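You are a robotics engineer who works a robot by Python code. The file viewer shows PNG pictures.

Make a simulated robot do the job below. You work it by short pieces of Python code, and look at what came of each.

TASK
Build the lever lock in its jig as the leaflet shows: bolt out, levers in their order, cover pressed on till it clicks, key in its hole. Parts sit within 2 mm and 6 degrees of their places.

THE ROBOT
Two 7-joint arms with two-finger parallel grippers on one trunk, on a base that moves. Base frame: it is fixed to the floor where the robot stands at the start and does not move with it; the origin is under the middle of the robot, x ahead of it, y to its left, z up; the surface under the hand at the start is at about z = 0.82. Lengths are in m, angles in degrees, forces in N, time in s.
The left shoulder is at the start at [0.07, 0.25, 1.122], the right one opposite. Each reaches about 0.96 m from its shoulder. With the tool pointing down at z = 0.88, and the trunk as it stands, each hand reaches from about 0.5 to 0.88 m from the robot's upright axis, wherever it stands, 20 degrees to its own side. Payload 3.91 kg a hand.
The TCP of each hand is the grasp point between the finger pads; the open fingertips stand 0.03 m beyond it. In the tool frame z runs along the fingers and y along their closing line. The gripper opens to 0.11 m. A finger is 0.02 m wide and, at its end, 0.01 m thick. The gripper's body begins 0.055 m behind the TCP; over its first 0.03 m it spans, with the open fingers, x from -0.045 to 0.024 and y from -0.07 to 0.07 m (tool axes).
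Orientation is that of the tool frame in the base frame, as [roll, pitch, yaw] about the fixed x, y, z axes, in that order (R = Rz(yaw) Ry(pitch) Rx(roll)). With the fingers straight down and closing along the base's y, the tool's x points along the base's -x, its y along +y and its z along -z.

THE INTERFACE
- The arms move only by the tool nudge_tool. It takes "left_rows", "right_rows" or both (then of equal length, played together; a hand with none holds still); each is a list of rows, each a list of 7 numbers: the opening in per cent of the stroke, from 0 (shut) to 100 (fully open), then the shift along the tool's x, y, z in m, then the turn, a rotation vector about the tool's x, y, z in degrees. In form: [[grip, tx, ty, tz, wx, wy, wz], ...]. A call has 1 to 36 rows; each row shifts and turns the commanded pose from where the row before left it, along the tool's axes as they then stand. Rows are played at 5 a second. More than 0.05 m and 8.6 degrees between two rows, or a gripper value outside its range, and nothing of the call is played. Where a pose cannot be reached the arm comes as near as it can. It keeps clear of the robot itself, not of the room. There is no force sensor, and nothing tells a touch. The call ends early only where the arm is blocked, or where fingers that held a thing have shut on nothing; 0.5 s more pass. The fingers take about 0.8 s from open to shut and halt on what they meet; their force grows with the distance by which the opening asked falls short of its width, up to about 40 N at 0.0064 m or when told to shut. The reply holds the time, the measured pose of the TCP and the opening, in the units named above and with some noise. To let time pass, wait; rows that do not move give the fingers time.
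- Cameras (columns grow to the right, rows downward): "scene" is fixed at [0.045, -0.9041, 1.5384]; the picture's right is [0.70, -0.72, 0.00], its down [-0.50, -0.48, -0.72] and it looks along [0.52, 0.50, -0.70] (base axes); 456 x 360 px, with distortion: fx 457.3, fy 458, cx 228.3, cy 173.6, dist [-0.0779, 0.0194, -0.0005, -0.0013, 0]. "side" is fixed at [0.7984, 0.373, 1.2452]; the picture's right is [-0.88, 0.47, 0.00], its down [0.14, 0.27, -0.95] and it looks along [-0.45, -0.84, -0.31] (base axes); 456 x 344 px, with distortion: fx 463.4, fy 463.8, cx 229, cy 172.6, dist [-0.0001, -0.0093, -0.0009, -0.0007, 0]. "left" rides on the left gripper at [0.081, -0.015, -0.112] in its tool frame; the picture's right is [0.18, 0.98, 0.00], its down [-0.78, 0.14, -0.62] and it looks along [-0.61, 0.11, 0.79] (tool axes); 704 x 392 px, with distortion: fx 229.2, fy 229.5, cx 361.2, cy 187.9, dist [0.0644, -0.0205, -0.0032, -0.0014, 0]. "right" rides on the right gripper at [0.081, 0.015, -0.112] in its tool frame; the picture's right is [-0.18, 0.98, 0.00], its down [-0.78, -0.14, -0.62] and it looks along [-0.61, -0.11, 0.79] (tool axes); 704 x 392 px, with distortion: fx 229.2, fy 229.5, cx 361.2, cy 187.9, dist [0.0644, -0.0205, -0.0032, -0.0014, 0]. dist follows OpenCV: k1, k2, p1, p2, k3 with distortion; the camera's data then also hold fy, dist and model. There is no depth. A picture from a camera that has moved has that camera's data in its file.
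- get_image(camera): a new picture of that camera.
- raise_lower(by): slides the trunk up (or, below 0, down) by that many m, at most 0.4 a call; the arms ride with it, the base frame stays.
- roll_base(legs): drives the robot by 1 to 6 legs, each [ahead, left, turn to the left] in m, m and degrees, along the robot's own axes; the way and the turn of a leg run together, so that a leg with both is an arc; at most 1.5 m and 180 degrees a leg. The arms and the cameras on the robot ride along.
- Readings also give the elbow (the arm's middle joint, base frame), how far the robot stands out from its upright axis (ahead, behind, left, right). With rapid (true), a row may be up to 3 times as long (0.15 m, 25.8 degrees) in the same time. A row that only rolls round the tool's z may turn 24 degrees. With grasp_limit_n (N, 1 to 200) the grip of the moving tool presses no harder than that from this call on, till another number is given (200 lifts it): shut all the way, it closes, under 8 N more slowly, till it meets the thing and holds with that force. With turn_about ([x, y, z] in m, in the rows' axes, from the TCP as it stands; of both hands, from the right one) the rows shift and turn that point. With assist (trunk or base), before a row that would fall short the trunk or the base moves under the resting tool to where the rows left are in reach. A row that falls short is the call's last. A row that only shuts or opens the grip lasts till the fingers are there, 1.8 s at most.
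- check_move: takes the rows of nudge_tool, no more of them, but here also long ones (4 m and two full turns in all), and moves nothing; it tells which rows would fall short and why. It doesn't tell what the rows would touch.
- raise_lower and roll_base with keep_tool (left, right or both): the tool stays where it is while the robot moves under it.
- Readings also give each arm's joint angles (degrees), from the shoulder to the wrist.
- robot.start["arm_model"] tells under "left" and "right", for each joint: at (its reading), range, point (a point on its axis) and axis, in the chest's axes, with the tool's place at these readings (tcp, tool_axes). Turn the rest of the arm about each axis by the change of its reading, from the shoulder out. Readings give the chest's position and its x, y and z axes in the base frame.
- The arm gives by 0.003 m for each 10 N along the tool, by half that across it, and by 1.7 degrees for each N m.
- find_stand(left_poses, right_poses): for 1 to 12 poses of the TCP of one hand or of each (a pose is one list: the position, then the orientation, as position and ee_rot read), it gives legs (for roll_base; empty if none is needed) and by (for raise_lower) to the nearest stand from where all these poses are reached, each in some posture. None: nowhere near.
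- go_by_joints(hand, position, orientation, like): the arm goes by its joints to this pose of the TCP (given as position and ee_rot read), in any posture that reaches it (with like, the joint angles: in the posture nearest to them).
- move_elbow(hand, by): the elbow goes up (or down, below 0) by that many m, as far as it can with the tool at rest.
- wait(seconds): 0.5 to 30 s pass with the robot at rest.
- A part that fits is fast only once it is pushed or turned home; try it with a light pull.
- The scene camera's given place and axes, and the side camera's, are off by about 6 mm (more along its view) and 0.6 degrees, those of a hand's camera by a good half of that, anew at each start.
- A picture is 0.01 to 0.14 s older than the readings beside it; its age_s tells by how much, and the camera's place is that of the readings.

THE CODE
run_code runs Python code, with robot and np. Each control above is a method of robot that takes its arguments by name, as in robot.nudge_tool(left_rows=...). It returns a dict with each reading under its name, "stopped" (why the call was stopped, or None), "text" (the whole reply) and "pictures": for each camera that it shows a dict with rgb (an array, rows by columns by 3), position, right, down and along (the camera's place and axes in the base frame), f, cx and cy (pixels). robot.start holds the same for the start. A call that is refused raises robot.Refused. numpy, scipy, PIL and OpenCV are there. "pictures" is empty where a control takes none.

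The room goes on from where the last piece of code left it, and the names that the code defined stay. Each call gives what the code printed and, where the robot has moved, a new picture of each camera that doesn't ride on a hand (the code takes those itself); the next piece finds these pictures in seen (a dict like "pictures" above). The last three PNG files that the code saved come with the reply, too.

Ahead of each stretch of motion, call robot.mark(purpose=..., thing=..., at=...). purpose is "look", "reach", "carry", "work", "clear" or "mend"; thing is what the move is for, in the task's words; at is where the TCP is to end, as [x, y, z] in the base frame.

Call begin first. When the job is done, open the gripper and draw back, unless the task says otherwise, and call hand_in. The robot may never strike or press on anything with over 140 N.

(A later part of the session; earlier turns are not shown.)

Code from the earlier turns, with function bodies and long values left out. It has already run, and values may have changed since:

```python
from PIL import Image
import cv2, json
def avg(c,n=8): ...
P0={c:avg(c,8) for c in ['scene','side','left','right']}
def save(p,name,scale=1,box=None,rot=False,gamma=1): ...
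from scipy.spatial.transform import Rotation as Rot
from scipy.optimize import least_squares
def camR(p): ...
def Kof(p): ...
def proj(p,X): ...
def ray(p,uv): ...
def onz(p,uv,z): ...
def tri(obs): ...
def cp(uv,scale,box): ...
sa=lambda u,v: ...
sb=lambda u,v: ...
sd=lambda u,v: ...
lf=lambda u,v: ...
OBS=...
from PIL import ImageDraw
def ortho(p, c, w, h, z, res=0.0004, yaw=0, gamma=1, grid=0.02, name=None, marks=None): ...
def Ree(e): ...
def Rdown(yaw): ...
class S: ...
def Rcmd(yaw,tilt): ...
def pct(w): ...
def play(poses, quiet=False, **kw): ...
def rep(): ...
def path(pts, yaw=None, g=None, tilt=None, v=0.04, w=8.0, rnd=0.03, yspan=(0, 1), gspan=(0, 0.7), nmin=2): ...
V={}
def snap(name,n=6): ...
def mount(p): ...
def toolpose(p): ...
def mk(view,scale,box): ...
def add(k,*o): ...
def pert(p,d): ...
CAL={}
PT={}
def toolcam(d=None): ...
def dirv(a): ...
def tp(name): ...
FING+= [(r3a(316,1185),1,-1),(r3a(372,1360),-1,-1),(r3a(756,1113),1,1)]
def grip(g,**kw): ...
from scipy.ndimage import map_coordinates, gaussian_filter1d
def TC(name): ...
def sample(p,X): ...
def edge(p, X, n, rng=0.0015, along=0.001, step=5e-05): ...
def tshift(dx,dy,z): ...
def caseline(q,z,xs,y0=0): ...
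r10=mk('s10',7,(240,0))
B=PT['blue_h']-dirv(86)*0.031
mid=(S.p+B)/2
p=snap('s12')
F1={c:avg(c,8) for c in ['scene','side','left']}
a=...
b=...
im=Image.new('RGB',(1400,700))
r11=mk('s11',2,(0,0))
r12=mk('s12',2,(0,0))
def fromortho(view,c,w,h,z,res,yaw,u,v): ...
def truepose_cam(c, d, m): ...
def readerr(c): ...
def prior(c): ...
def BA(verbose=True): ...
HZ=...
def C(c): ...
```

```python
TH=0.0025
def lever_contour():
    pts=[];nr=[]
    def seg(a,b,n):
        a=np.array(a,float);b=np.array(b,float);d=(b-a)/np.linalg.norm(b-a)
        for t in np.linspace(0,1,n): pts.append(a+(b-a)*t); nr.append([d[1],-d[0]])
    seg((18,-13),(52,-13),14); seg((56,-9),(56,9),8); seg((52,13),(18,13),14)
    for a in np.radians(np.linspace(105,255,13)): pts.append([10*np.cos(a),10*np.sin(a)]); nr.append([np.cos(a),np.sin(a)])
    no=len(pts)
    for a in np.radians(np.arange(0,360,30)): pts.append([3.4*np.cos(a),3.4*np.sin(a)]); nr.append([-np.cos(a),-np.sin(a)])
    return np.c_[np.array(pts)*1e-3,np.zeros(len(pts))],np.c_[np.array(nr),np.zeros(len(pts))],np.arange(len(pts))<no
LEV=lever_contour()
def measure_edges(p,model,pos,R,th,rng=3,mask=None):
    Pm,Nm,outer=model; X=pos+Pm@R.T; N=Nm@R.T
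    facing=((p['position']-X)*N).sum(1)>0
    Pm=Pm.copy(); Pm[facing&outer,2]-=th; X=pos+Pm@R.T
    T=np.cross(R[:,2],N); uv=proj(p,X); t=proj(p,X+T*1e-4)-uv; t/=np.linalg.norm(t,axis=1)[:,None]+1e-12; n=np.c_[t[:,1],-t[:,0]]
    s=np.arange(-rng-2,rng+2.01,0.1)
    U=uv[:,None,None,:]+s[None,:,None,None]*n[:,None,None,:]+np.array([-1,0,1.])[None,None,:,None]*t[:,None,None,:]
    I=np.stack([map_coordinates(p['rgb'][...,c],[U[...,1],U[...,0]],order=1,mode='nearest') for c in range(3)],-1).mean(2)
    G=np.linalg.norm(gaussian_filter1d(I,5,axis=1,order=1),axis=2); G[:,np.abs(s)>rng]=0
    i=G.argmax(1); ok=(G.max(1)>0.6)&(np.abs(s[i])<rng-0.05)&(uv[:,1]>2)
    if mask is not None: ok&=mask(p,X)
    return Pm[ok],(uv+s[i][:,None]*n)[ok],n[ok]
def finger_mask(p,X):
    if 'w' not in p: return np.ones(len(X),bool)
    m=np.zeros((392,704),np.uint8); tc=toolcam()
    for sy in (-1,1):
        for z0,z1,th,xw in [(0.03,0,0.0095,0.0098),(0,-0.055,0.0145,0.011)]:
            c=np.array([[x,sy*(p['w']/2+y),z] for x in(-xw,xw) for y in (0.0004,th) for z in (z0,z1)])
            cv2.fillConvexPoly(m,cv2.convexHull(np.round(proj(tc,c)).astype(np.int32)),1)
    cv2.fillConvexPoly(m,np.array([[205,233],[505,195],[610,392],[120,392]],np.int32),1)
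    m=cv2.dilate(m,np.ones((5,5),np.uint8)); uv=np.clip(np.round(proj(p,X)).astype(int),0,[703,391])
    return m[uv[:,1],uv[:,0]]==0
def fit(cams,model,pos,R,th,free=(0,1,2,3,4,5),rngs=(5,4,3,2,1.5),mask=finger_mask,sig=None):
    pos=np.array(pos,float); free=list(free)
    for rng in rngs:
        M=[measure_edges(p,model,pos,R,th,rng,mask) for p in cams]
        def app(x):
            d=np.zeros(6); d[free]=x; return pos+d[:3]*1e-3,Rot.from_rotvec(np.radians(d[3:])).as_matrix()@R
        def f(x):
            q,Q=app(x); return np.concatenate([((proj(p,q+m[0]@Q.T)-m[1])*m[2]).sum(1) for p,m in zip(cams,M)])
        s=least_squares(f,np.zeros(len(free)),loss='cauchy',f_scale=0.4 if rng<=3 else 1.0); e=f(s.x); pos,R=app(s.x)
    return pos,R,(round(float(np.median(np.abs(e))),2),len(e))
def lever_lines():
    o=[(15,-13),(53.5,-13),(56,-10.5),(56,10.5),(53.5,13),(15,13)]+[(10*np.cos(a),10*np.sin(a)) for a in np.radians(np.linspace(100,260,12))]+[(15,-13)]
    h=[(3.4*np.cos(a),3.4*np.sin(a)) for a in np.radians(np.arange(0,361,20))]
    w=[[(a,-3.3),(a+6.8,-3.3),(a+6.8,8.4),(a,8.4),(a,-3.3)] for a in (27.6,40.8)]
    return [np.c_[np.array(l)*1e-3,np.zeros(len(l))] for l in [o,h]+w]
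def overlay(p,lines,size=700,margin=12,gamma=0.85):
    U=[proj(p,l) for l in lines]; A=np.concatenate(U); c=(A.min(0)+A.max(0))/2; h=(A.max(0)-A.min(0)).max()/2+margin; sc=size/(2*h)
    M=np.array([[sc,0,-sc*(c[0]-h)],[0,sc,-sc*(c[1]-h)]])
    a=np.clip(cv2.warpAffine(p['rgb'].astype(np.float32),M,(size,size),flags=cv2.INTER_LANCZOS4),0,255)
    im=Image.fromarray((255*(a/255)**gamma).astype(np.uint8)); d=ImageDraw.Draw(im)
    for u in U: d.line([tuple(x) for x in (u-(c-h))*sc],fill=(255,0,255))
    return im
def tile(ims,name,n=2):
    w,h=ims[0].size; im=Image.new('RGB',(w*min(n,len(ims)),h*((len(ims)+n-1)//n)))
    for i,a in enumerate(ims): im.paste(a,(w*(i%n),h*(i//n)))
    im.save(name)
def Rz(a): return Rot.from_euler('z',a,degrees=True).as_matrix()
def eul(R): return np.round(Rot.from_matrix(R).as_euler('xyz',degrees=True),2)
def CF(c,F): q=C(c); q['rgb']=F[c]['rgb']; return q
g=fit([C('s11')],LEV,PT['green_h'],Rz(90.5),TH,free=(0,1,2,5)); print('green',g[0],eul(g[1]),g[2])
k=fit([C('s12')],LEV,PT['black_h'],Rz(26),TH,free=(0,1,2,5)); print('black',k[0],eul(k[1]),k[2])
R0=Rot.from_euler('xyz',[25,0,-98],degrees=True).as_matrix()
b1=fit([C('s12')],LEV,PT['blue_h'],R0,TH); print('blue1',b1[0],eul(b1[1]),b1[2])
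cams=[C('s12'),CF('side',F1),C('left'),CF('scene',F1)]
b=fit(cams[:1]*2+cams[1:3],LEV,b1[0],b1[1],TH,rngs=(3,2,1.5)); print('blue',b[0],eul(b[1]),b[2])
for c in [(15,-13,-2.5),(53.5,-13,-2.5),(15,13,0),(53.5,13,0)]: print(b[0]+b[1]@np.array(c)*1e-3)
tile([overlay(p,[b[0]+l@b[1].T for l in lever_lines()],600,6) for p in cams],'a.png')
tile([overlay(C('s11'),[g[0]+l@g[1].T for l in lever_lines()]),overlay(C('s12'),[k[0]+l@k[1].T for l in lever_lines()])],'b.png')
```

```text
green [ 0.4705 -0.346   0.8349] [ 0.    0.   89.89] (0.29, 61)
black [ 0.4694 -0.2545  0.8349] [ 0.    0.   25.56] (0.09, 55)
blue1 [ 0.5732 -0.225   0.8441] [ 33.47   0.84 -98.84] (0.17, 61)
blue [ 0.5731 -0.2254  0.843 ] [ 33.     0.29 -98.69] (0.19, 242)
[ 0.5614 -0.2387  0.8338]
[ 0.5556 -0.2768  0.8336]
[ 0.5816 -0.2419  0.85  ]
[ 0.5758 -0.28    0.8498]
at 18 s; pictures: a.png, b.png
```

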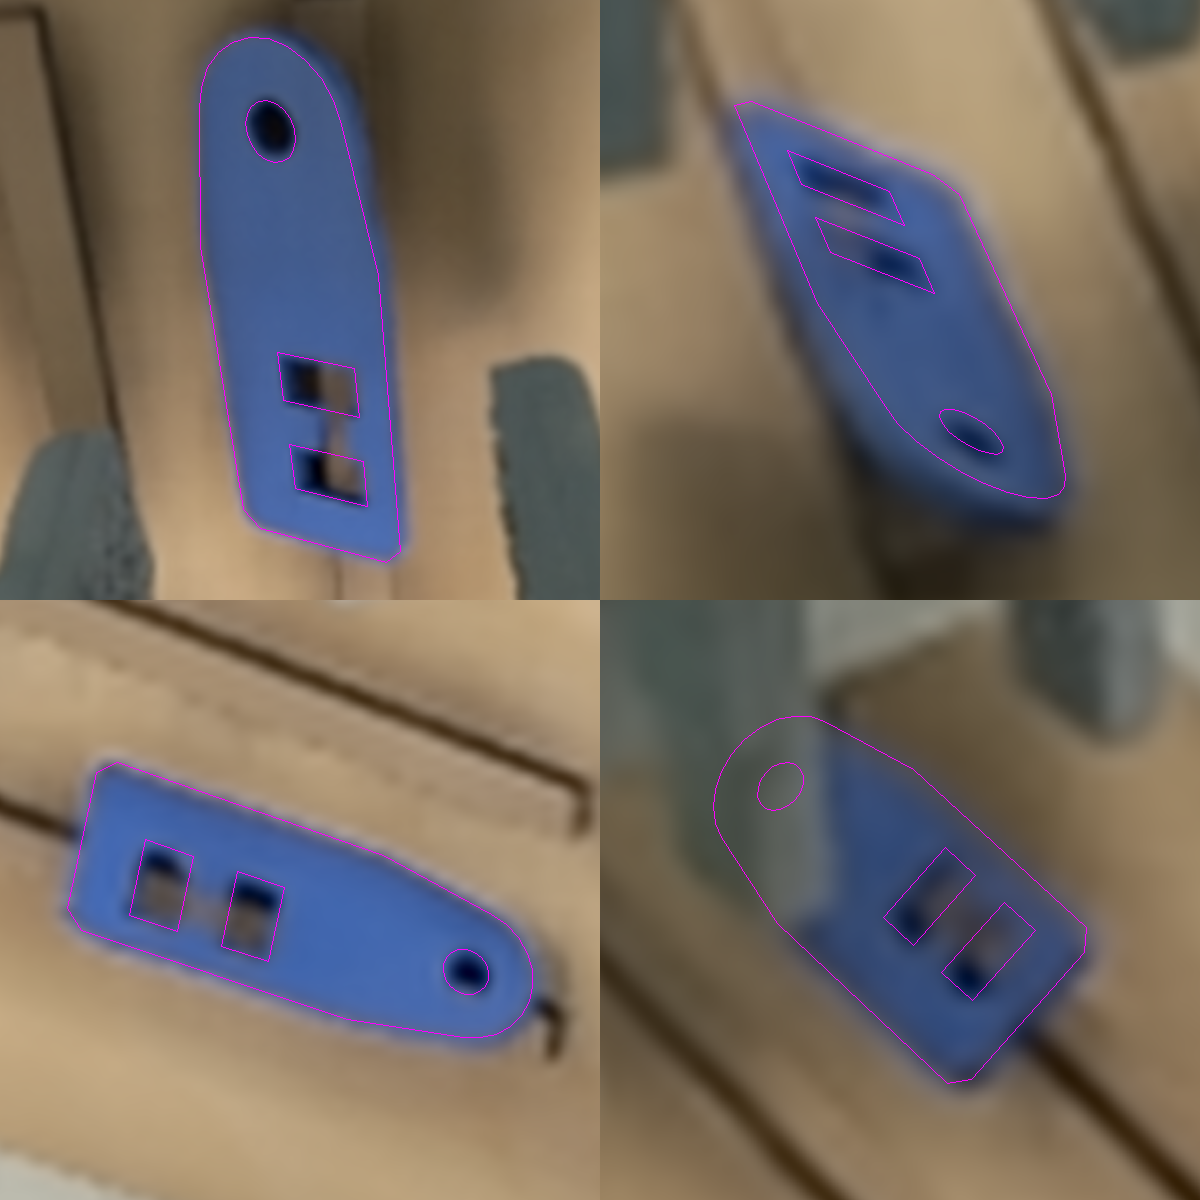

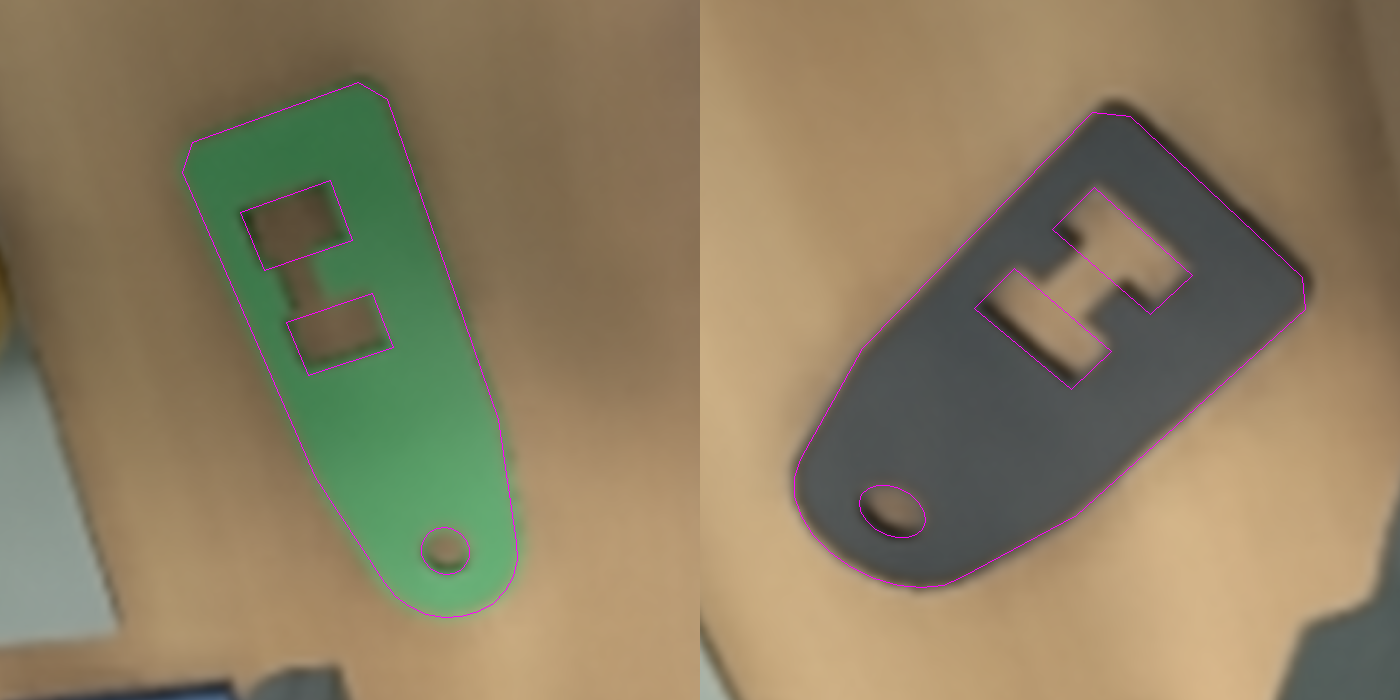

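```python
c12=C('s12'); z12=mk('s12',9,(290,70))
Rb=Rot.from_euler('xyz',[33,0,-98.75],degrees=True).as_matrix()
def bframe(X): return (np.array(X)-[0.5732,-0.2255,0.832])@Rz(-98.75)*1e3
for n,uv in [('far bot l',(600,62)),('far bot r',(690,55)),('near bot l',(140,97)),('near bot r',(237,95))]: print(n,bframe(onz(c12,z12(*uv)[1],0.832)))
for z in (0.838,0.840):
  for n,uv in [('far top l',(597,84)),('far top r',(697,76)),('near top l',(130,117)),('near top r',(222,112)),('far l2',(663,900)),('far r2',(742,920)),('far l3',(693,1290))]: print(z,n,bframe(onz(c12,z12(*uv)[1],z)))
pb=b[0].copy(); pb[2]=0.832+0.013*np.sin(np.radians(33))+TH*np.cos(np.radians(33))
b2=fit([c12],LEV,pb,Rb,TH,free=(0,1,5),rngs=(3,2,1.5)); print(b2[0],eul(b2[1]),b2[2])
for cs in ([c12,cams[1]],[c12,cams[2]],[cams[1],cams[2]]):
    b3=fit(cs,LEV,pb,Rb,TH,rngs=(3,2,1.5)); print(b3[0],eul(b3[1]),b3[2])
Rt=np.array([Rb[:,1],Rb[:,0],-Rb[:,2]]).T
G=b2[0]+Rb@np.array([0.023,0,0.028]); print(G,eul(Rt))
print(robot.check_move(right_rows=[[70]+list(S.R.T@(G-S.p))+list(np.degrees(Rot.from_matrix(S.R.T@Rt).as_rotvec()))])['text'])
```

```text
far bot l [-12.4978   4.103    0.    ]
far bot r [-12.2842  11.188    0.    ]
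near bot l [-13.4071 -32.4347   0.    ]
near bot r [-12.869  -24.7834   0.    ]
0.838 far top l [-12.3481   3.9349   6.    ]
0.838 far top r [-12.1354  11.5915   6.    ]
0.838 near top l [-13.4011 -32.0995   6.    ]
0.838 near top r [-13.121 -24.996   6.   ]
0.838 far l2 [62.0135  1.9106  6.    ]
0.838 far r2 [65.2122  9.5873  6.    ]
0.838 far l3 [116.1946   0.2626   6.    ]
0.84 far top l [-12.8072   4.0178   8.    ]
0.84 far top r [-12.597   11.5855   8.    ]
0.84 near top l [-13.848  -31.5983   8.    ]
0.84 near top r [-13.5712 -24.5773   8.    ]
0.84 far l2 [60.6912  2.017   8.    ]
0.84 far r2 [63.8528  9.6046  8.    ]
0.84 far l3 [114.2435   0.3882   8.    ]
[ 0.5729 -0.2262  0.8412] [ 33.    0.  -98.9] (0.18, 59)
[ 0.573  -0.2257  0.8421] [ 32.47  -0.14 -98.64] (0.2, 121)
[ 0.5731 -0.2253  0.8433] [ 33.3    0.22 -98.68] (0.11, 122)
[ 0.5734 -0.2258  0.8427] [ 29.84   0.42 -98.51] (0.17, 119)
[ 0.5544 -0.2466  0.8647] [180.   -33.    -8.75]
every row is in reach
at 18 s; pictures: scene, side
```

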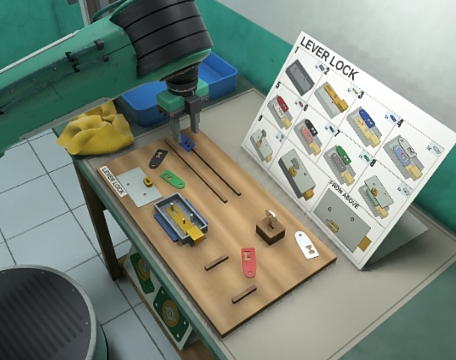

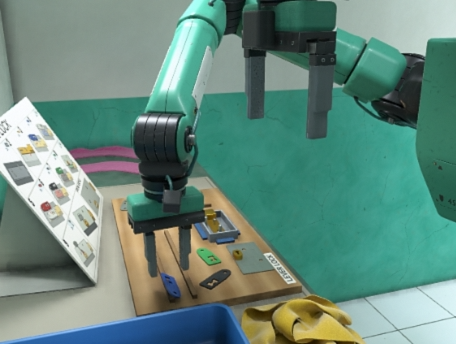

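```python
BIAS=np.array([-0.05,-0.12,0])
robot.mark(purpose='reach',thing='blue lever',at=[float(x) for x in G])
play(path([G+Rb[:,2]*0.026],yaw=-8.75,tilt=dirv(-98.75)*33+BIAS,g=pct(0.078)))
p=snap('s13'); tp('s13')
c13=C('s13')
b4=fit([c13],LEV,b2[0],Rb,TH); print(b4[0],eul(b4[1]),b4[2])
b5=fit([c13,c12],LEV,b2[0],Rb,TH); print(b5[0],eul(b5[1]),b5[2])
def intool(c,b): 
    p,R=c['T']; return R.T@(b[0]-p),R.T@b[1]
for bb in (b2,b4,b5):
    t=intool(c13,bb); print(t[0]*1e3,eul(t[1]))
save(p,'a.png',2)
overlay(c13,[b4[0]+l@b4[1].T for l in lever_lines()],1200,25).save('b.png')
```

```text
t 21.7 cmd [ 0.5404 -0.2445  0.8865] -8.75 meas [0.5394, -0.2454, 0.8869] [-179.8, -33.2, -8.8] err mm [-0.98 -0.94  0.43] rot [ 0.18 -0.1   0.07] w 0.0778 q [-61.1, 135.5, 41.6, 128.6, -129.4, 59.4, 105.6] chest [0.0049, -0.0006, 1.1232]
s13 tool [ 0.5414 -0.2444  0.8871] err [0.97 0.08 0.62] rot [ 0.1  -0.21  0.09] abs tilt [ -4.66 -31.13]
[ 0.5739 -0.2243  0.8417] [ 33.67  -1.55 -98.97] (0.11, 61)
[ 0.5735 -0.2244  0.8436] [ 34.29  -0.98 -98.97] (0.2, 120)
[ -0.3924 -23.0386  54.5099] [179.8    0.17  90.12]
[  0.3983 -25.0881  54.4253] [-179.54    1.51   89.34]
[  1.1769 -24.9353  52.6643] [-178.92    1.03   89.65]
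at 22 s; pictures: scene, side, a.png, b.png
```

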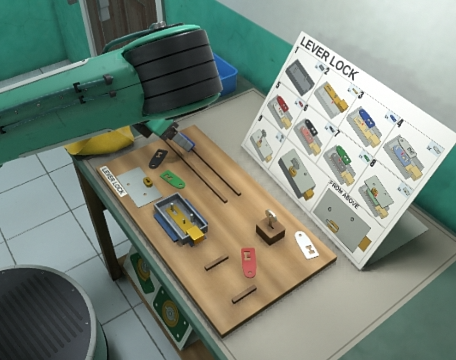

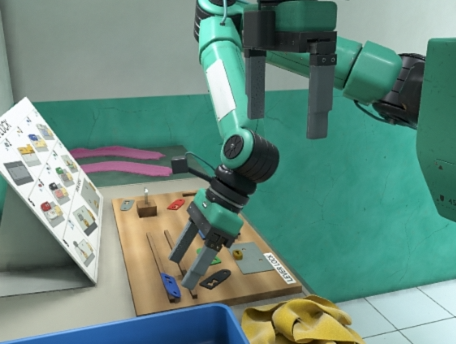

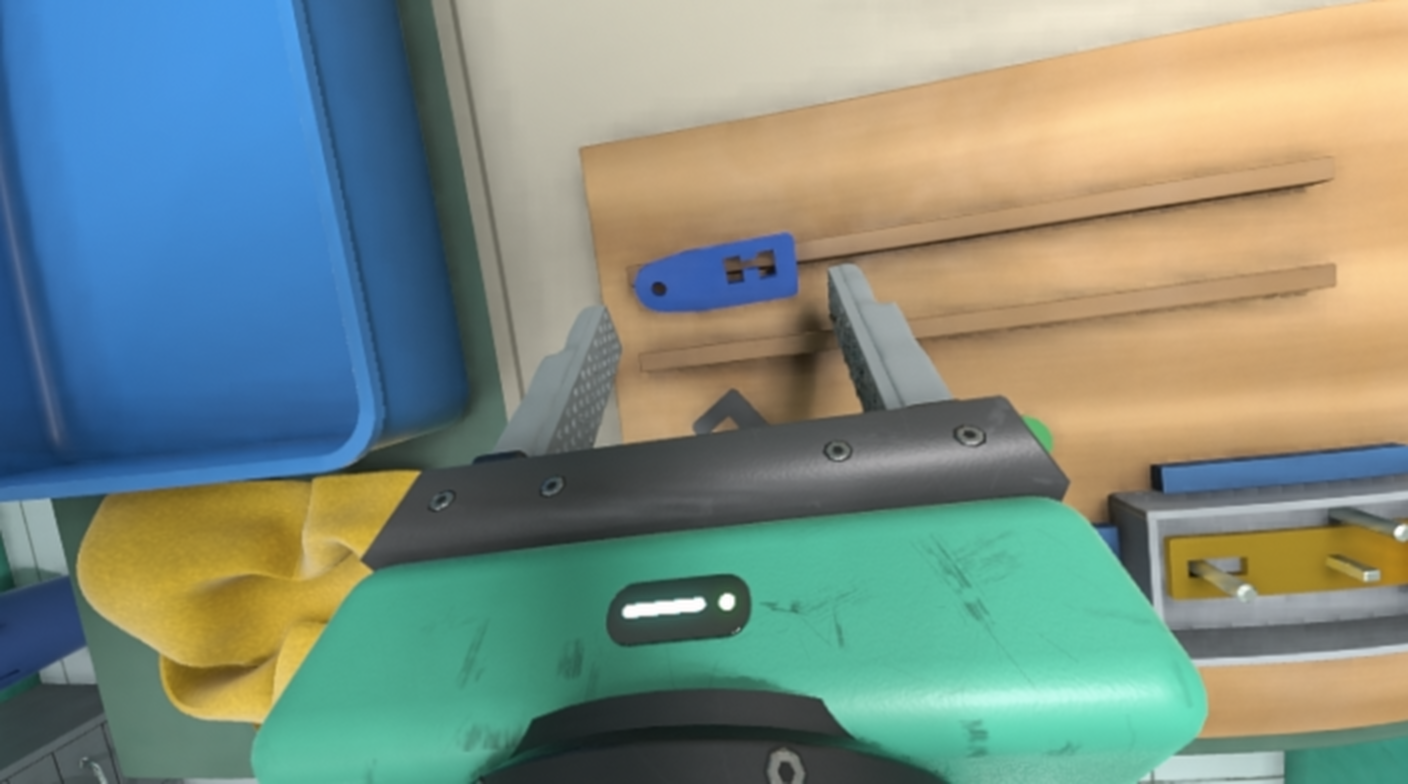

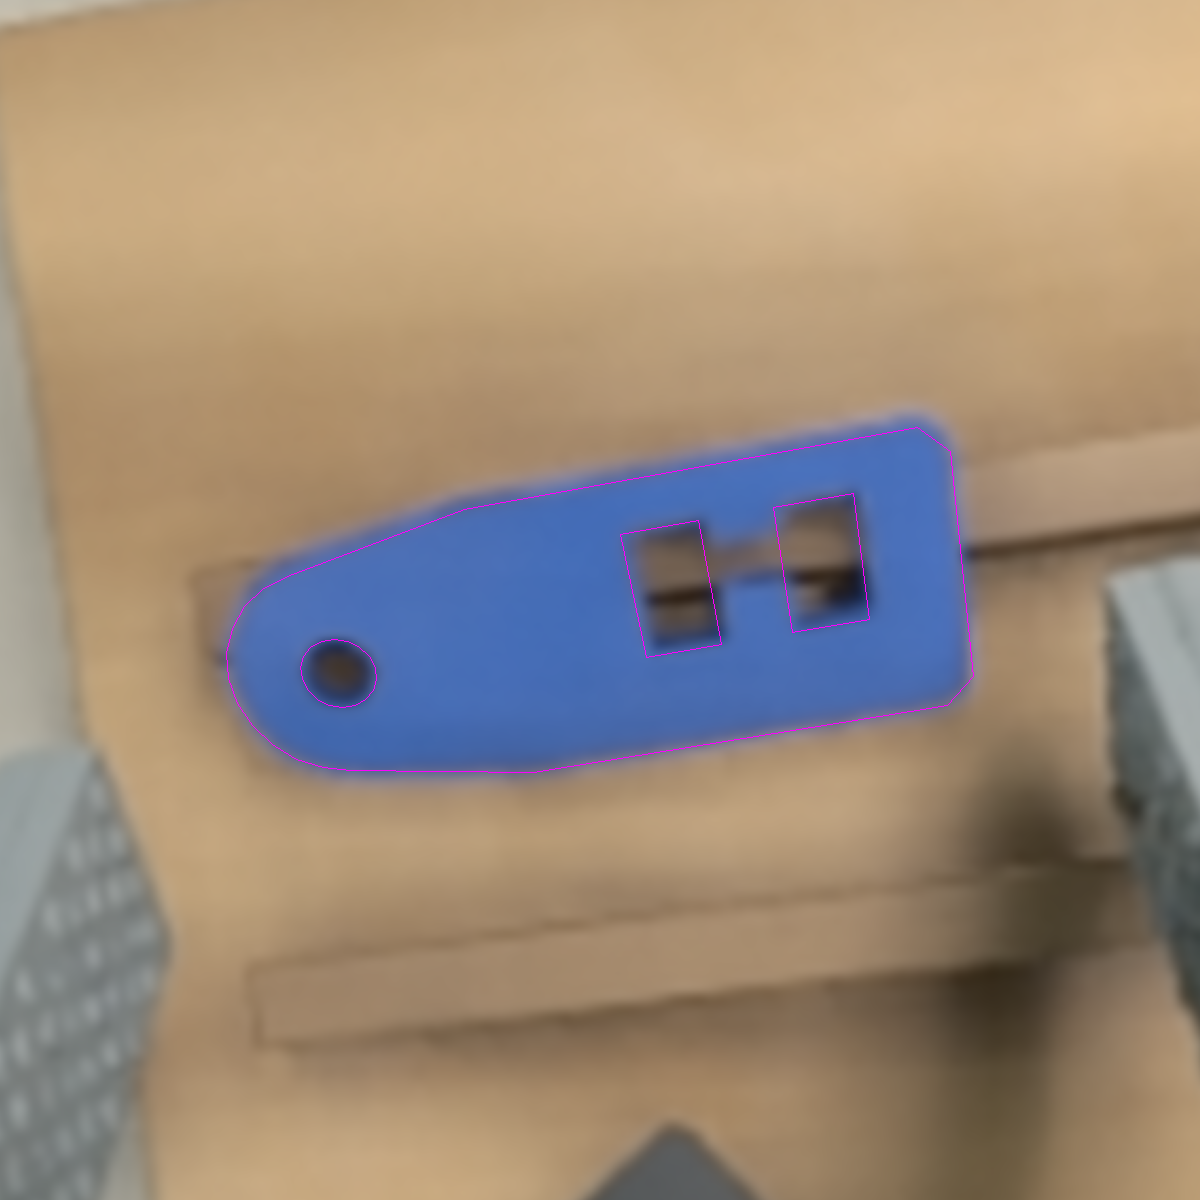

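```python
save(V['s13'],'a.png',8,(540,200,704,345),gamma=0.9)
save(V['s13'],'b.png',8,(275,60,415,200),gamma=1)
for k in ['b_fl','pin1','pin2','case_fl','blue_h']: print(k,proj(c13,PT[k]))
```

```text
b_fl [290.5945  73.66  ]
pin1 [623.3378 296.4069]
pin2 [699.7689 265.7982]
case_fl [573.7183 255.9442]
blue_h [330.1694 144.4968]
at 22 s; pictures: a.png, b.png
```

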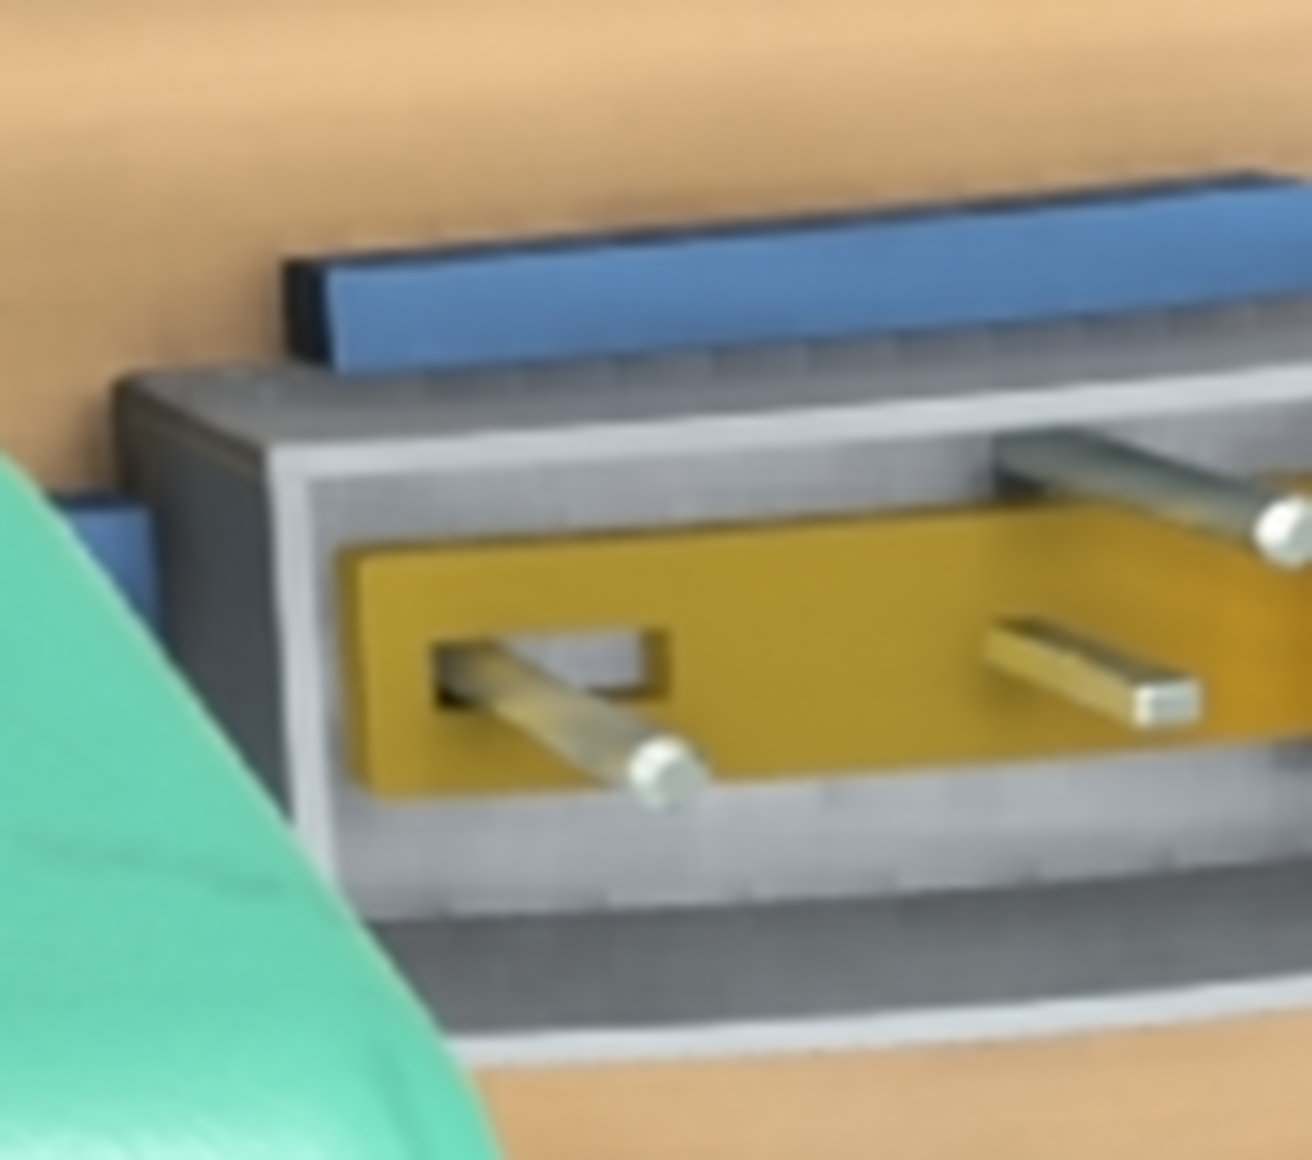

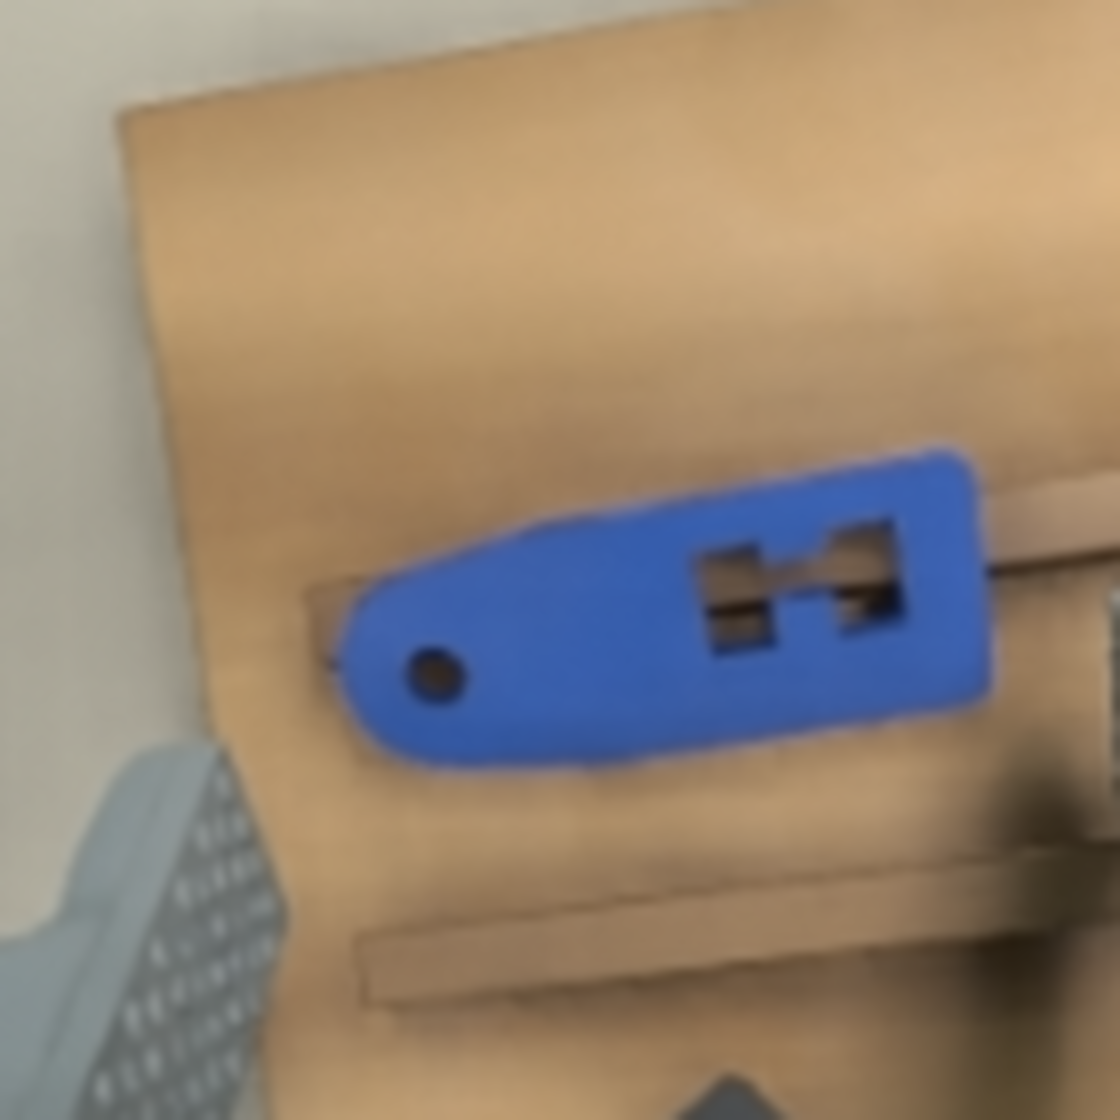

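```python
a13=mk('s13',8,(540,200)); b13=mk('s13',8,(275,60))
add('pin1',a13(673,776)); add('pin2',a13(1300,534)); add('case_fl',a13(268,446)); add('b_fl',b13(116,113)); add('blue_h',b13(437,676))
add('stump2',a13(1170,704),r10(796,961)); add('jig_d',a13(331,268),r10(1053,395)); add('bt2_r',a13(358,564),r10(812,451)); add('bt2_l',a13(374,803),r10(598,496))
add('nr_l',b13(367,1007),z12(130,117)); add('nr_r',b13(358,933),z12(224,111)); add('fr_r',b13(307,587),z12(698,76))
FING+=[(b13(219,738),1,-1),(b13(291,910),-1,-1)]
BA()
c13=C('s13'); c12=C('s12'); print()
b4=fit([c13],LEV,b2[0],Rb,TH); b5=fit([c13,c12],LEV,b2[0],Rb,TH); b6=fit([c13],LEV,b2[0],Rb,TH,free=(0,1,5))
for bb in (b4,b5,b6):
    t=intool(c13,bb); print(bb[0],eul(bb[1]),bb[2],t[0]*1e3,eul(t[1]))
```

```text
mount [ 2.1538  1.1373 -4.0437  0.1096 -2.301   1.6884] sd [0.2508 0.3522 0.6495 1.7074 1.3771 1.242 ] tool pos [ 0.0823  0.0169 -0.1159] fo [-0.6396  0.6693  0.0295  0.2203]
scene [-5.57 -1.58 -6.23 -0.43  4.75  4.48] rms 0.26 []
side [ 1.78  1.61  1.98 -2.17  2.33  0.65] rms 0.38 [('pin2', array([ 0.2, -1.2])), ('head_in_l', array([-0.2, -1. ])), ('head_in_r', array([-1.2, -0. ]))]
left [ 1.22  3.05 -6.17 -6.64 -0.44  5.41] rms 0.68 [('b_fl', array([-0.6,  1.7]))]
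s0 [-0.26 -0.34 -0.07  0.46  1.95  0.2 ] rms 0.24 []
s1 [-1.38  0.16  1.49  2.47  5.26  4.09] rms 0.27 []
s10 [-0.63  0.61  0.52 -0.22  1.64  0.75] rms 0.19 []
s11 [-1.49  1.22  0.09 -0.15 -0.69 -3.19] rms 0.14 []
s12 [-0.87  0.31  2.59  1.09  1.61 -0.36] rms 0.16 []
s13 [-0.36 -0.59 -0.12  2.43 -2.09  0.24] rms 0.17 []
s2 [-0.91  0.3   0.43  1.99  3.73  0.32] rms 0.22 []
s3 [-0.59  0.99 -0.61  2.82  3.34  0.26] rms 0.18 []
s4 [-0.66  0.35  0.02  3.    3.65  1.34] rms 0.12 []
b_nl [ 0.3748 -0.1622  0.8323]; b_nr [ 0.2865 -0.6505  0.8322]; b_fr [ 0.5497 -0.6998  0.8321]; b_fl [ 0.6398 -0.2092  0.8321]; red_h [ 0.4067 -0.605   0.8362]; white_h [ 0.5397 -0.6185  0.8351]; black_h [ 0.4696 -0.254   0.8356]; green_h [ 0.4705 -0.3457  0.835 ]; cov_h1 [ 0.3925 -0.2619  0.835 ]; cov_h2 [ 0.399  -0.3122  0.8357]; pin1 [ 0.4092 -0.3901  0.8562]; pin2 [ 0.4171 -0.4402  0.8562]; case_nl [ 0.3857 -0.3596  0.8519]; case_fl [ 0.4425 -0.3699  0.8517]; case_nr [ 0.3657 -0.469   0.8524]; case_fr [ 0.4221 -0.4794  0.8523]; blue_h [ 0.5734 -0.225   0.8422]; stump [ 0.488  -0.4803  0.8481]; notch_n [ 0.3812 -0.4721  0.8518]; notch_f [ 0.406  -0.4767  0.8518]; bt_l [ 0.4635 -0.4314  0.8355]; bt_r [ 0.4869 -0.4254  0.8353]; slot1 [ 0.4733 -0.4349  0.8354]; slot2 [ 0.4798 -0.4333  0.8351]; slot3 [ 0.4844 -0.4525  0.8351]; slot4 [ 0.478  -0.4541  0.8354]; head_tip_l [ 0.49   -0.5372  0.8485]; head_tip_r [ 0.5126 -0.5321  0.8474]; head_in_l [ 0.4835 -0.5093  0.8476]; head_in_r [ 0.5056 -0.5044  0.8471]; head_base_l [ 0.4831 -0.5098  0.8342]; jig_a [ 0.3743 -0.4834  0.8346]; jig_b [ 0.4087 -0.4895  0.8346]; jig_c [ 0.4351 -0.4666  0.837 ]; rail1 [ 0.4986 -0.4517  0.8349]; rail2 [ 0.5343 -0.4583  0.8333]; blk_b [ 0.4879 -0.5465  0.8337]; blk_t [ 0.4874 -0.5472  0.8558]; leaf_bl [ 0.67   -0.3413  0.8224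]; stump2 [ 0.4014 -0.4329  0.8512]; jig_d [ 0.45   -0.3874  0.8374]; bt2_r [ 0.4229 -0.3823  0.8391]; bt2_l [ 0.3988 -0.3784  0.8383]; nr_l [ 0.5439 -0.2068  0.8397]; nr_r [ 0.5512 -0.2081  0.8398]; fr_r [ 0.5866 -0.2146  0.8398]; 
[ 0.5736 -0.2247  0.8413] [ 33.75  -1.49 -98.99] (0.11, 61) [  0.4675 -25.0763  54.2024] [-179.48    1.49   89.32]
[ 0.5734 -0.2248  0.8421] [ 33.56  -1.51 -99.01] (0.11, 122) [  0.7611 -25.0265  53.511 ] [-179.68    1.51   89.33]
[ 0.5736 -0.2248  0.8412] [ 33.     0.   -98.82] (0.11, 61) [  0.4542 -25.0109  54.3549] [179.78   0.15  89.99]
at 22 s; pictures: none, as the robot has not moved
```

```python
play(path([S.p+S.R@np.array([0.5,-2.0,12])*1e-3,S.p+S.R@np.array([0.5,-2.0,26.2])*1e-3],g=pct(0.073),v=0.01))
p=snap('s14'); tp('s14'); c14=C('s14')
b4=fit([c14],LEV,b6[0],Rb,TH); b5=fit([c14],LEV,b6[0],Rb,TH,free=(0,1,2,5)); b7=fit([c14],LEV,b6[0],Rb,TH,free=(0,1,5))
for bb in (b4,b5,b7):
    t=intool(c14,bb); print(bb[0],eul(bb[1]),bb[2],t[0]*1e3,eul(t[1]))
overlay(c14,[b4[0]+l@b4[1].T for l in lever_lines()],1200,25).save('b.png')
F2={c:avg(c,6) for c in ['side']}
save(F2['side'],'a.png',14,(140,250,215,315))
```

```text
t 23.0 cmd [ 0.5552 -0.2447  0.8648] -8.75 meas [0.5531, -0.2424, 0.8674] [-179.9, -33.2, -8.8] err mm [-2.14  2.33  2.6 ] rot [ 0.1  -0.09  0.01] w 0.0748 q [-64.2, 137.0, 41.5, 125.5, -131.4, 58.1, 106.4] chest [0.0046, -0.0005, 1.1233]
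s14 tool [ 0.5532 -0.245   0.8653] err [-2.04 -0.27  0.47] rot [ 0.   -0.18 -0.03] abs tilt [ -4.81 -31.09]
[ 0.5737 -0.2249  0.8413] [ 33.49  -1.72 -98.95] (0.1, 61) [  0.8878 -22.116   29.8503] [-179.72    1.55   89.2 ]
[ 0.5737 -0.2251  0.8416] [ 33.     0.   -98.84] (0.11, 61) [  1.0666 -21.9452  29.6159] [179.81   0.04  90.05]
[ 0.5738 -0.225   0.8412] [ 33.     0.   -98.82] (0.11, 61) [  0.858  -22.0011  29.9612] [179.81   0.03  90.04]
at 23 s; pictures: scene, side, b.png, a.png
```

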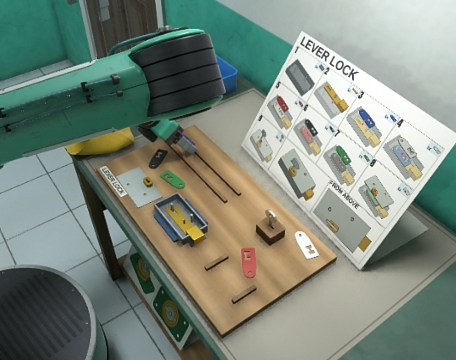

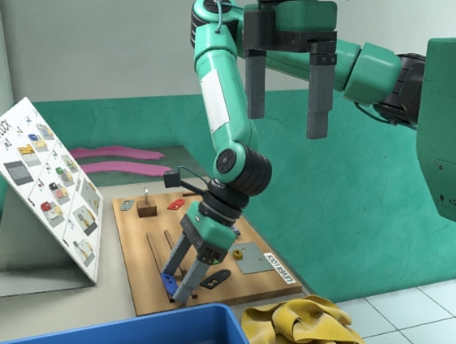

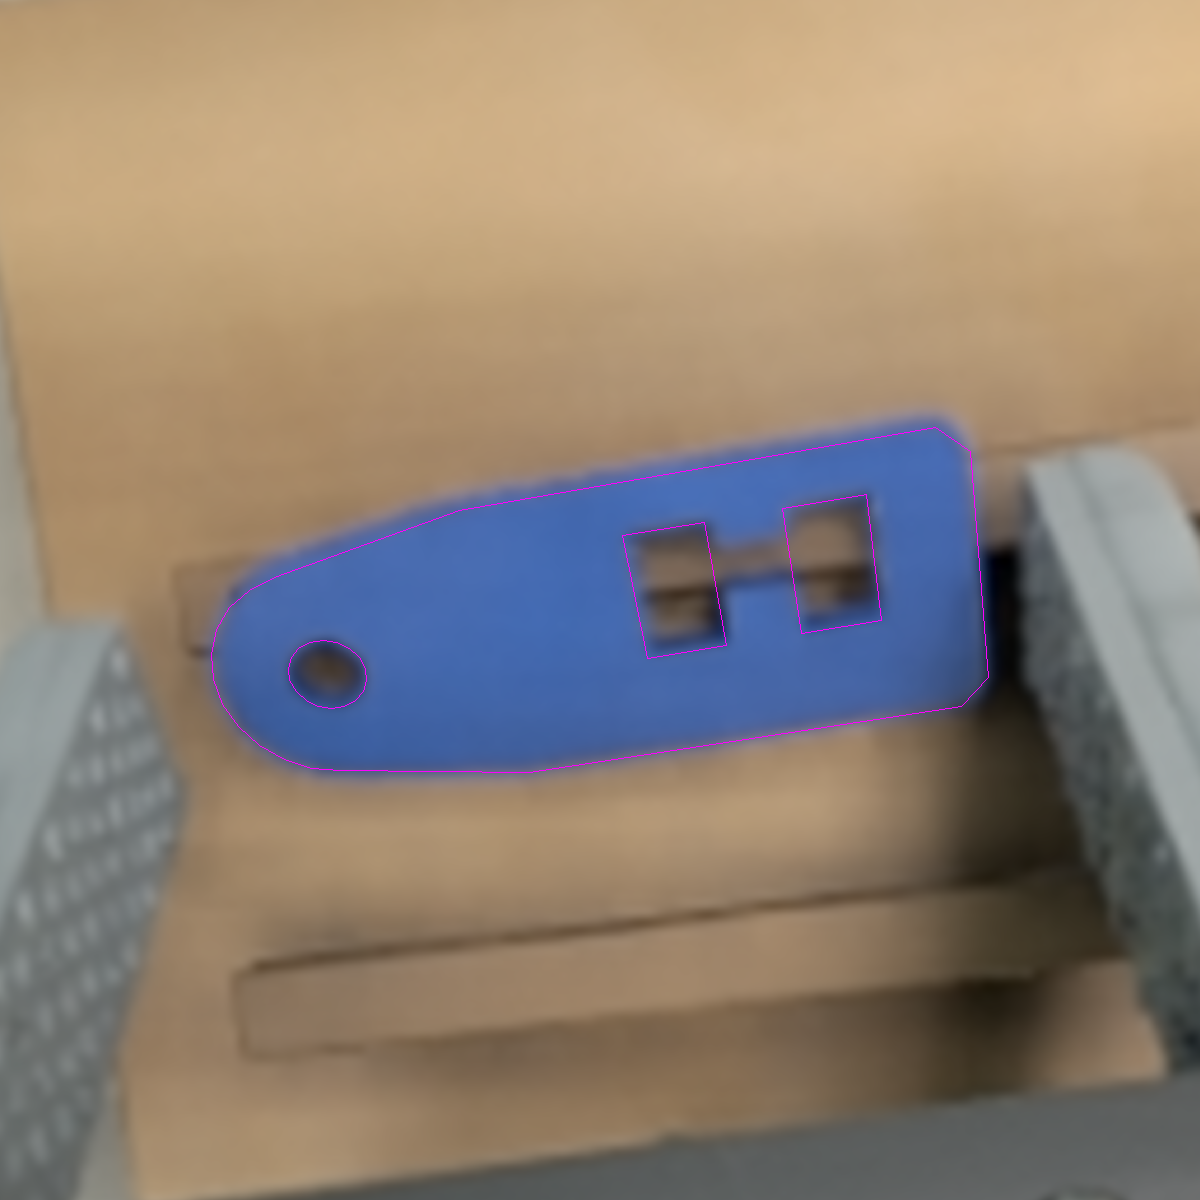

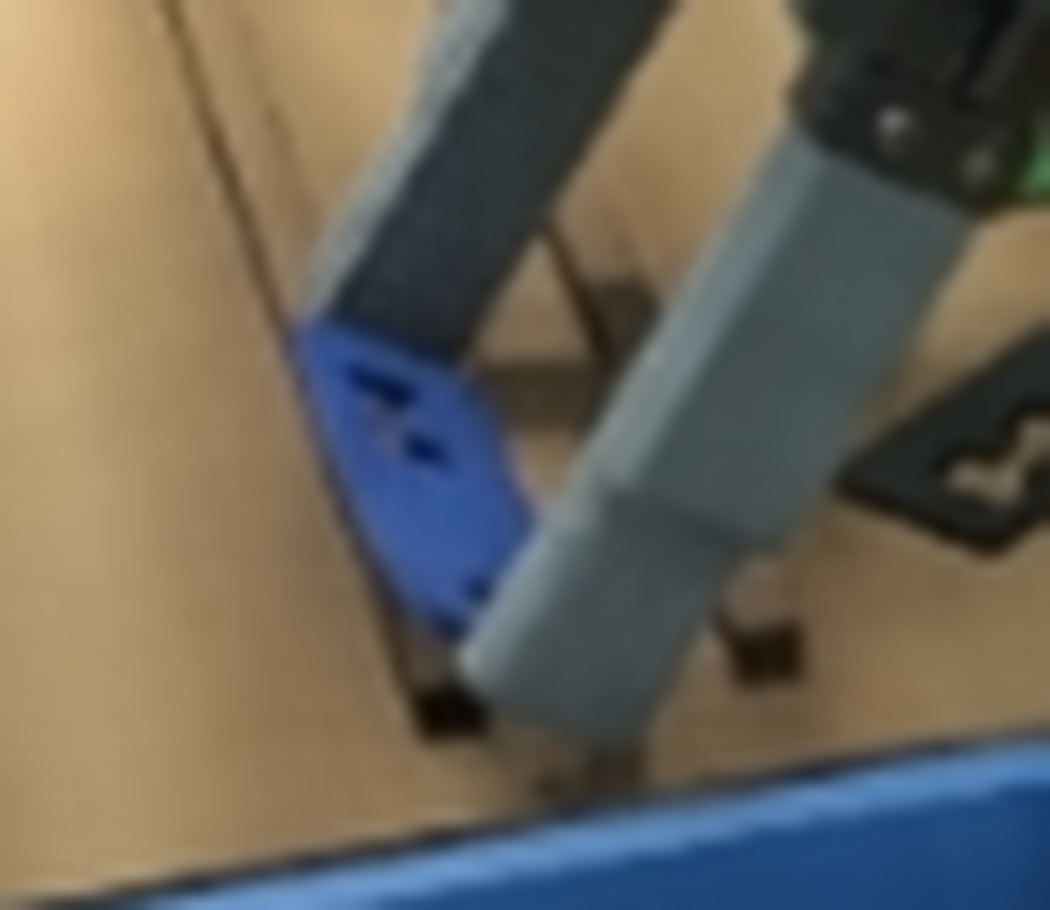

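```python
def track(ref,new,keys=None,half=6,verbose=True):
    cr,cn=C(ref),C(new); out={}
    for k in (keys or list(OBS)):
        o=[uv for c,uv in OBS[k] if c==ref]
        if not o or k not in PT: continue
        X=onz(cr,o[0],PT[k][2]); u0=proj(cn,X); m=half+9
        if not(4<u0[0]<700 and 4<u0[1]<388) or not finger_mask(cn,X[None])[0]: continue
        g=np.arange(-half,half+.01,0.25); U=u0+np.stack(np.meshgrid(g,g),-1)
        T=sample(cr,onz(cn,U.reshape(-1,2),X[2]).reshape(len(g),len(g),3)).astype(np.float32)
        G=np.arange(-m,m+.01,0.25); U=(u0+np.stack(np.meshgrid(G,G),-1)).astype(np.float32)
        I=cv2.remap(cn['rgb'].astype(np.float32),U[...,0],U[...,1],cv2.INTER_CUBIC,borderMode=cv2.BORDER_REPLICATE)
        r=cv2.matchTemplate(I,T,cv2.TM_CCOEFF_NORMED); _,s,_,loc=cv2.minMaxLoc(r); d=np.array(loc)*0.25-9
        if verbose: print(k,d,round(s,2),end='; ')
        if s>0.85: out[k]=u0+d
    if verbose: print()
    return out
def locate(name,obs,sig=0.35):
    pr=prior(name); X=np.array([PT[k] for k in obs]); U=np.array(list(obs.values()))
    f=lambda x:np.r_[(proj(truepose_cam(name,x*1e-3,CAL['m']),X)-U).ravel()/sig,(x*1e-3-pr)/np.r_[[8e-4]*3,[1.6e-3]*3]]
    s=least_squares(f,pr*1e3,loss='soft_l1',f_scale=2); CAL[name]=s.x*1e-3
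    print(name,'dev',np.round(s.x,2),'prior',np.round(pr*1e3,2),'res',np.round(np.sqrt((f(s.x)[:-6]**2).mean())*sig,2))
p=snap('s15'); tp('s15')
for n in ['s14','s15']:
    locate(n,track('s13',n)); c=C(n)
    bb=fit([c],LEV,b6[0],Rb,TH,free=(0,1,2,5)); t=intool(c,bb); print(bb[0],eul(bb[1]),bb[2],t[0]*1e3,eul(t[1]))
    P_,R_=c['T']
    for s in (0,0.07,0.08): print('rail edge in tool',R_.T@(PT['fr_r']-dirv(-10.2)*0.008-dirv(79.8)*s-P_)*1e3)
    print('hole',R_.T@(PT['blue_h']-P_)*1e3)
```

```text
s15 tool [ 0.5532 -0.245   0.8653] err [-2.04 -0.27  0.47] rot [ 0.   -0.18 -0.03] abs tilt [ -4.81 -31.09]
b_fl [ 0.25 -0.25] 0.99; pin1 [ 0. -1.] 0.91; case_fl [ 0.25 -0.25] 0.99; blue_h [ 0.  -0.5] 0.98; jig_d [-0.25 -1.25] 0.98; bt2_r [ 0.75 -1.25] 0.88; bt2_l [ 1.75 -0.5 ] 0.95; nr_l [ 0.5 -0.5] 0.93; nr_r [ 0.5 -1. ] 0.8; fr_r [0.25 0.25] 0.89; 
s14 dev [-1.95  0.72  1.18  0.46 -1.86 -1.8 ] prior [-1.75  0.55  0.98  0.48 -1.2  -0.19] res 0.43
[ 0.5736 -0.225   0.8418] [ 33.     0.   -98.96] (0.11, 61) [  1.0981 -21.9628  29.5847] [179.77   0.07  90.08]
rail edge in tool [  2.746  -34.3908  33.0866]
rail edge in tool [ 1.3871 35.5901 32.1776]
rail edge in tool [ 1.1929 45.5873 32.0478]
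hole [  1.1613 -21.8472  29.224 ]
b_fl [ 0.25 -0.25] 0.99; pin1 [ 0. -1.] 0.91; case_fl [ 0.25 -0.25] 0.99; blue_h [ 0.  -0.5] 0.98; jig_d [-0.25 -1.25] 0.98; bt2_r [ 0.75 -1.25] 0.88; bt2_l [ 1.75 -0.5 ] 0.95; nr_l [ 0.5 -0.5] 0.92; nr_r [ 0.5 -1. ] 0.8; fr_r [0.25 0.25] 0.89; 
s15 dev [-1.95  0.72  1.18  0.46 -1.86 -1.8 ] prior [-1.75  0.55  0.98  0.48 -1.2  -0.19] res 0.43
[ 0.5736 -0.225   0.8418] [ 33.     0.   -98.94] (0.11, 61) [  1.0802 -21.9596  29.5817] [179.77   0.06  90.06]
rail edge in tool [  2.746  -34.3908  33.0866]
rail edge in tool [ 1.3871 35.5901 32.1776]
rail edge in tool [ 1.1929 45.5873 32.0478]
hole [  1.1613 -21.8472  29.224 ]
at 23 s; pictures: none, as the robot has not moved
```

```python
def tmove(dx,dy,dz,n=2,**kw): return play(path([S.p+S.R@np.array([dx,dy,dz])*1e-3],nmin=n,**kw))
tmove(0.8,0.9,2.0)
p=snap('s16'); tp('s16')
for n in ['s16']:
    locate(n,track('s13',n)); c=C(n)
    bb=fit([c],LEV,b6[0],Rb,TH,free=(0,1,2,5)); t=intool(c,bb); print(bb[0],eul(bb[1]),bb[2],t[0]*1e3,eul(t[1]))
    P_,R_=c['T']
    for s in (0,0.07,0.08): print('rail edge in tool',R_.T@(PT['fr_r']-dirv(-10.2)*0.008-dirv(79.8)*s-P_)*1e3)
overlay(c,[bb[0]+l@bb[1].T for l in lever_lines()],1000,25).save('b.png')
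```

```text
t 23.7 cmd [ 0.5569 -0.2459  0.8636] -8.75 meas [0.5534, -0.2425, 0.8674] [180.0, -33.0, -9.0] err mm [-3.45  3.39  3.84] rot [ 0.05  0.12 -0.24] w 0.072 q [-64.3, 137.1, 41.6, 125.3, -131.0, 58.0, 106.3] chest [0.0026, -0.0003, 1.1234]
s16 tool [ 0.5534 -0.2434  0.8651] err [-3.45  2.53  1.53] rot [ 0.02  0.05 -0.22] abs tilt [ -4.9  -30.88]
b_fl [-0.25 -0.25] 0.99; pin1 [-1.75 -2.5 ] 0.9; case_fl [-1.5  -1.75] 0.99; blue_h [-0.5 -0.5] 0.98; jig_d [-1.75 -2.25] 0.98; bt2_r [-0.5 -2.5] 0.89; bt2_l [ 0.5  -1.75] 0.95; nr_l [-0.5  -0.25] 0.94; nr_r [-0.25 -1.25] 0.79; fr_r [-0.25 -0.5 ] 0.82; 
s16 dev [-3.32  1.78  2.4  -0.31  1.03 -5.93] prior [-2.71  2.08  1.77  0.34  1.51 -2.8 ] res 0.48
[ 0.5735 -0.225   0.8416] [ 33.     0.   -98.94] (0.1, 61) [  0.7624 -22.097   29.4957] [179.93  -0.13  89.9 ]
rail edge in tool [  2.5424 -34.5643  32.8172]
rail edge in tool [ 1.3775 35.4227 32.1405]
rail edge in tool [ 1.2111 45.4209 32.0438]
at 24 s; pictures: scene, side, b.png
```

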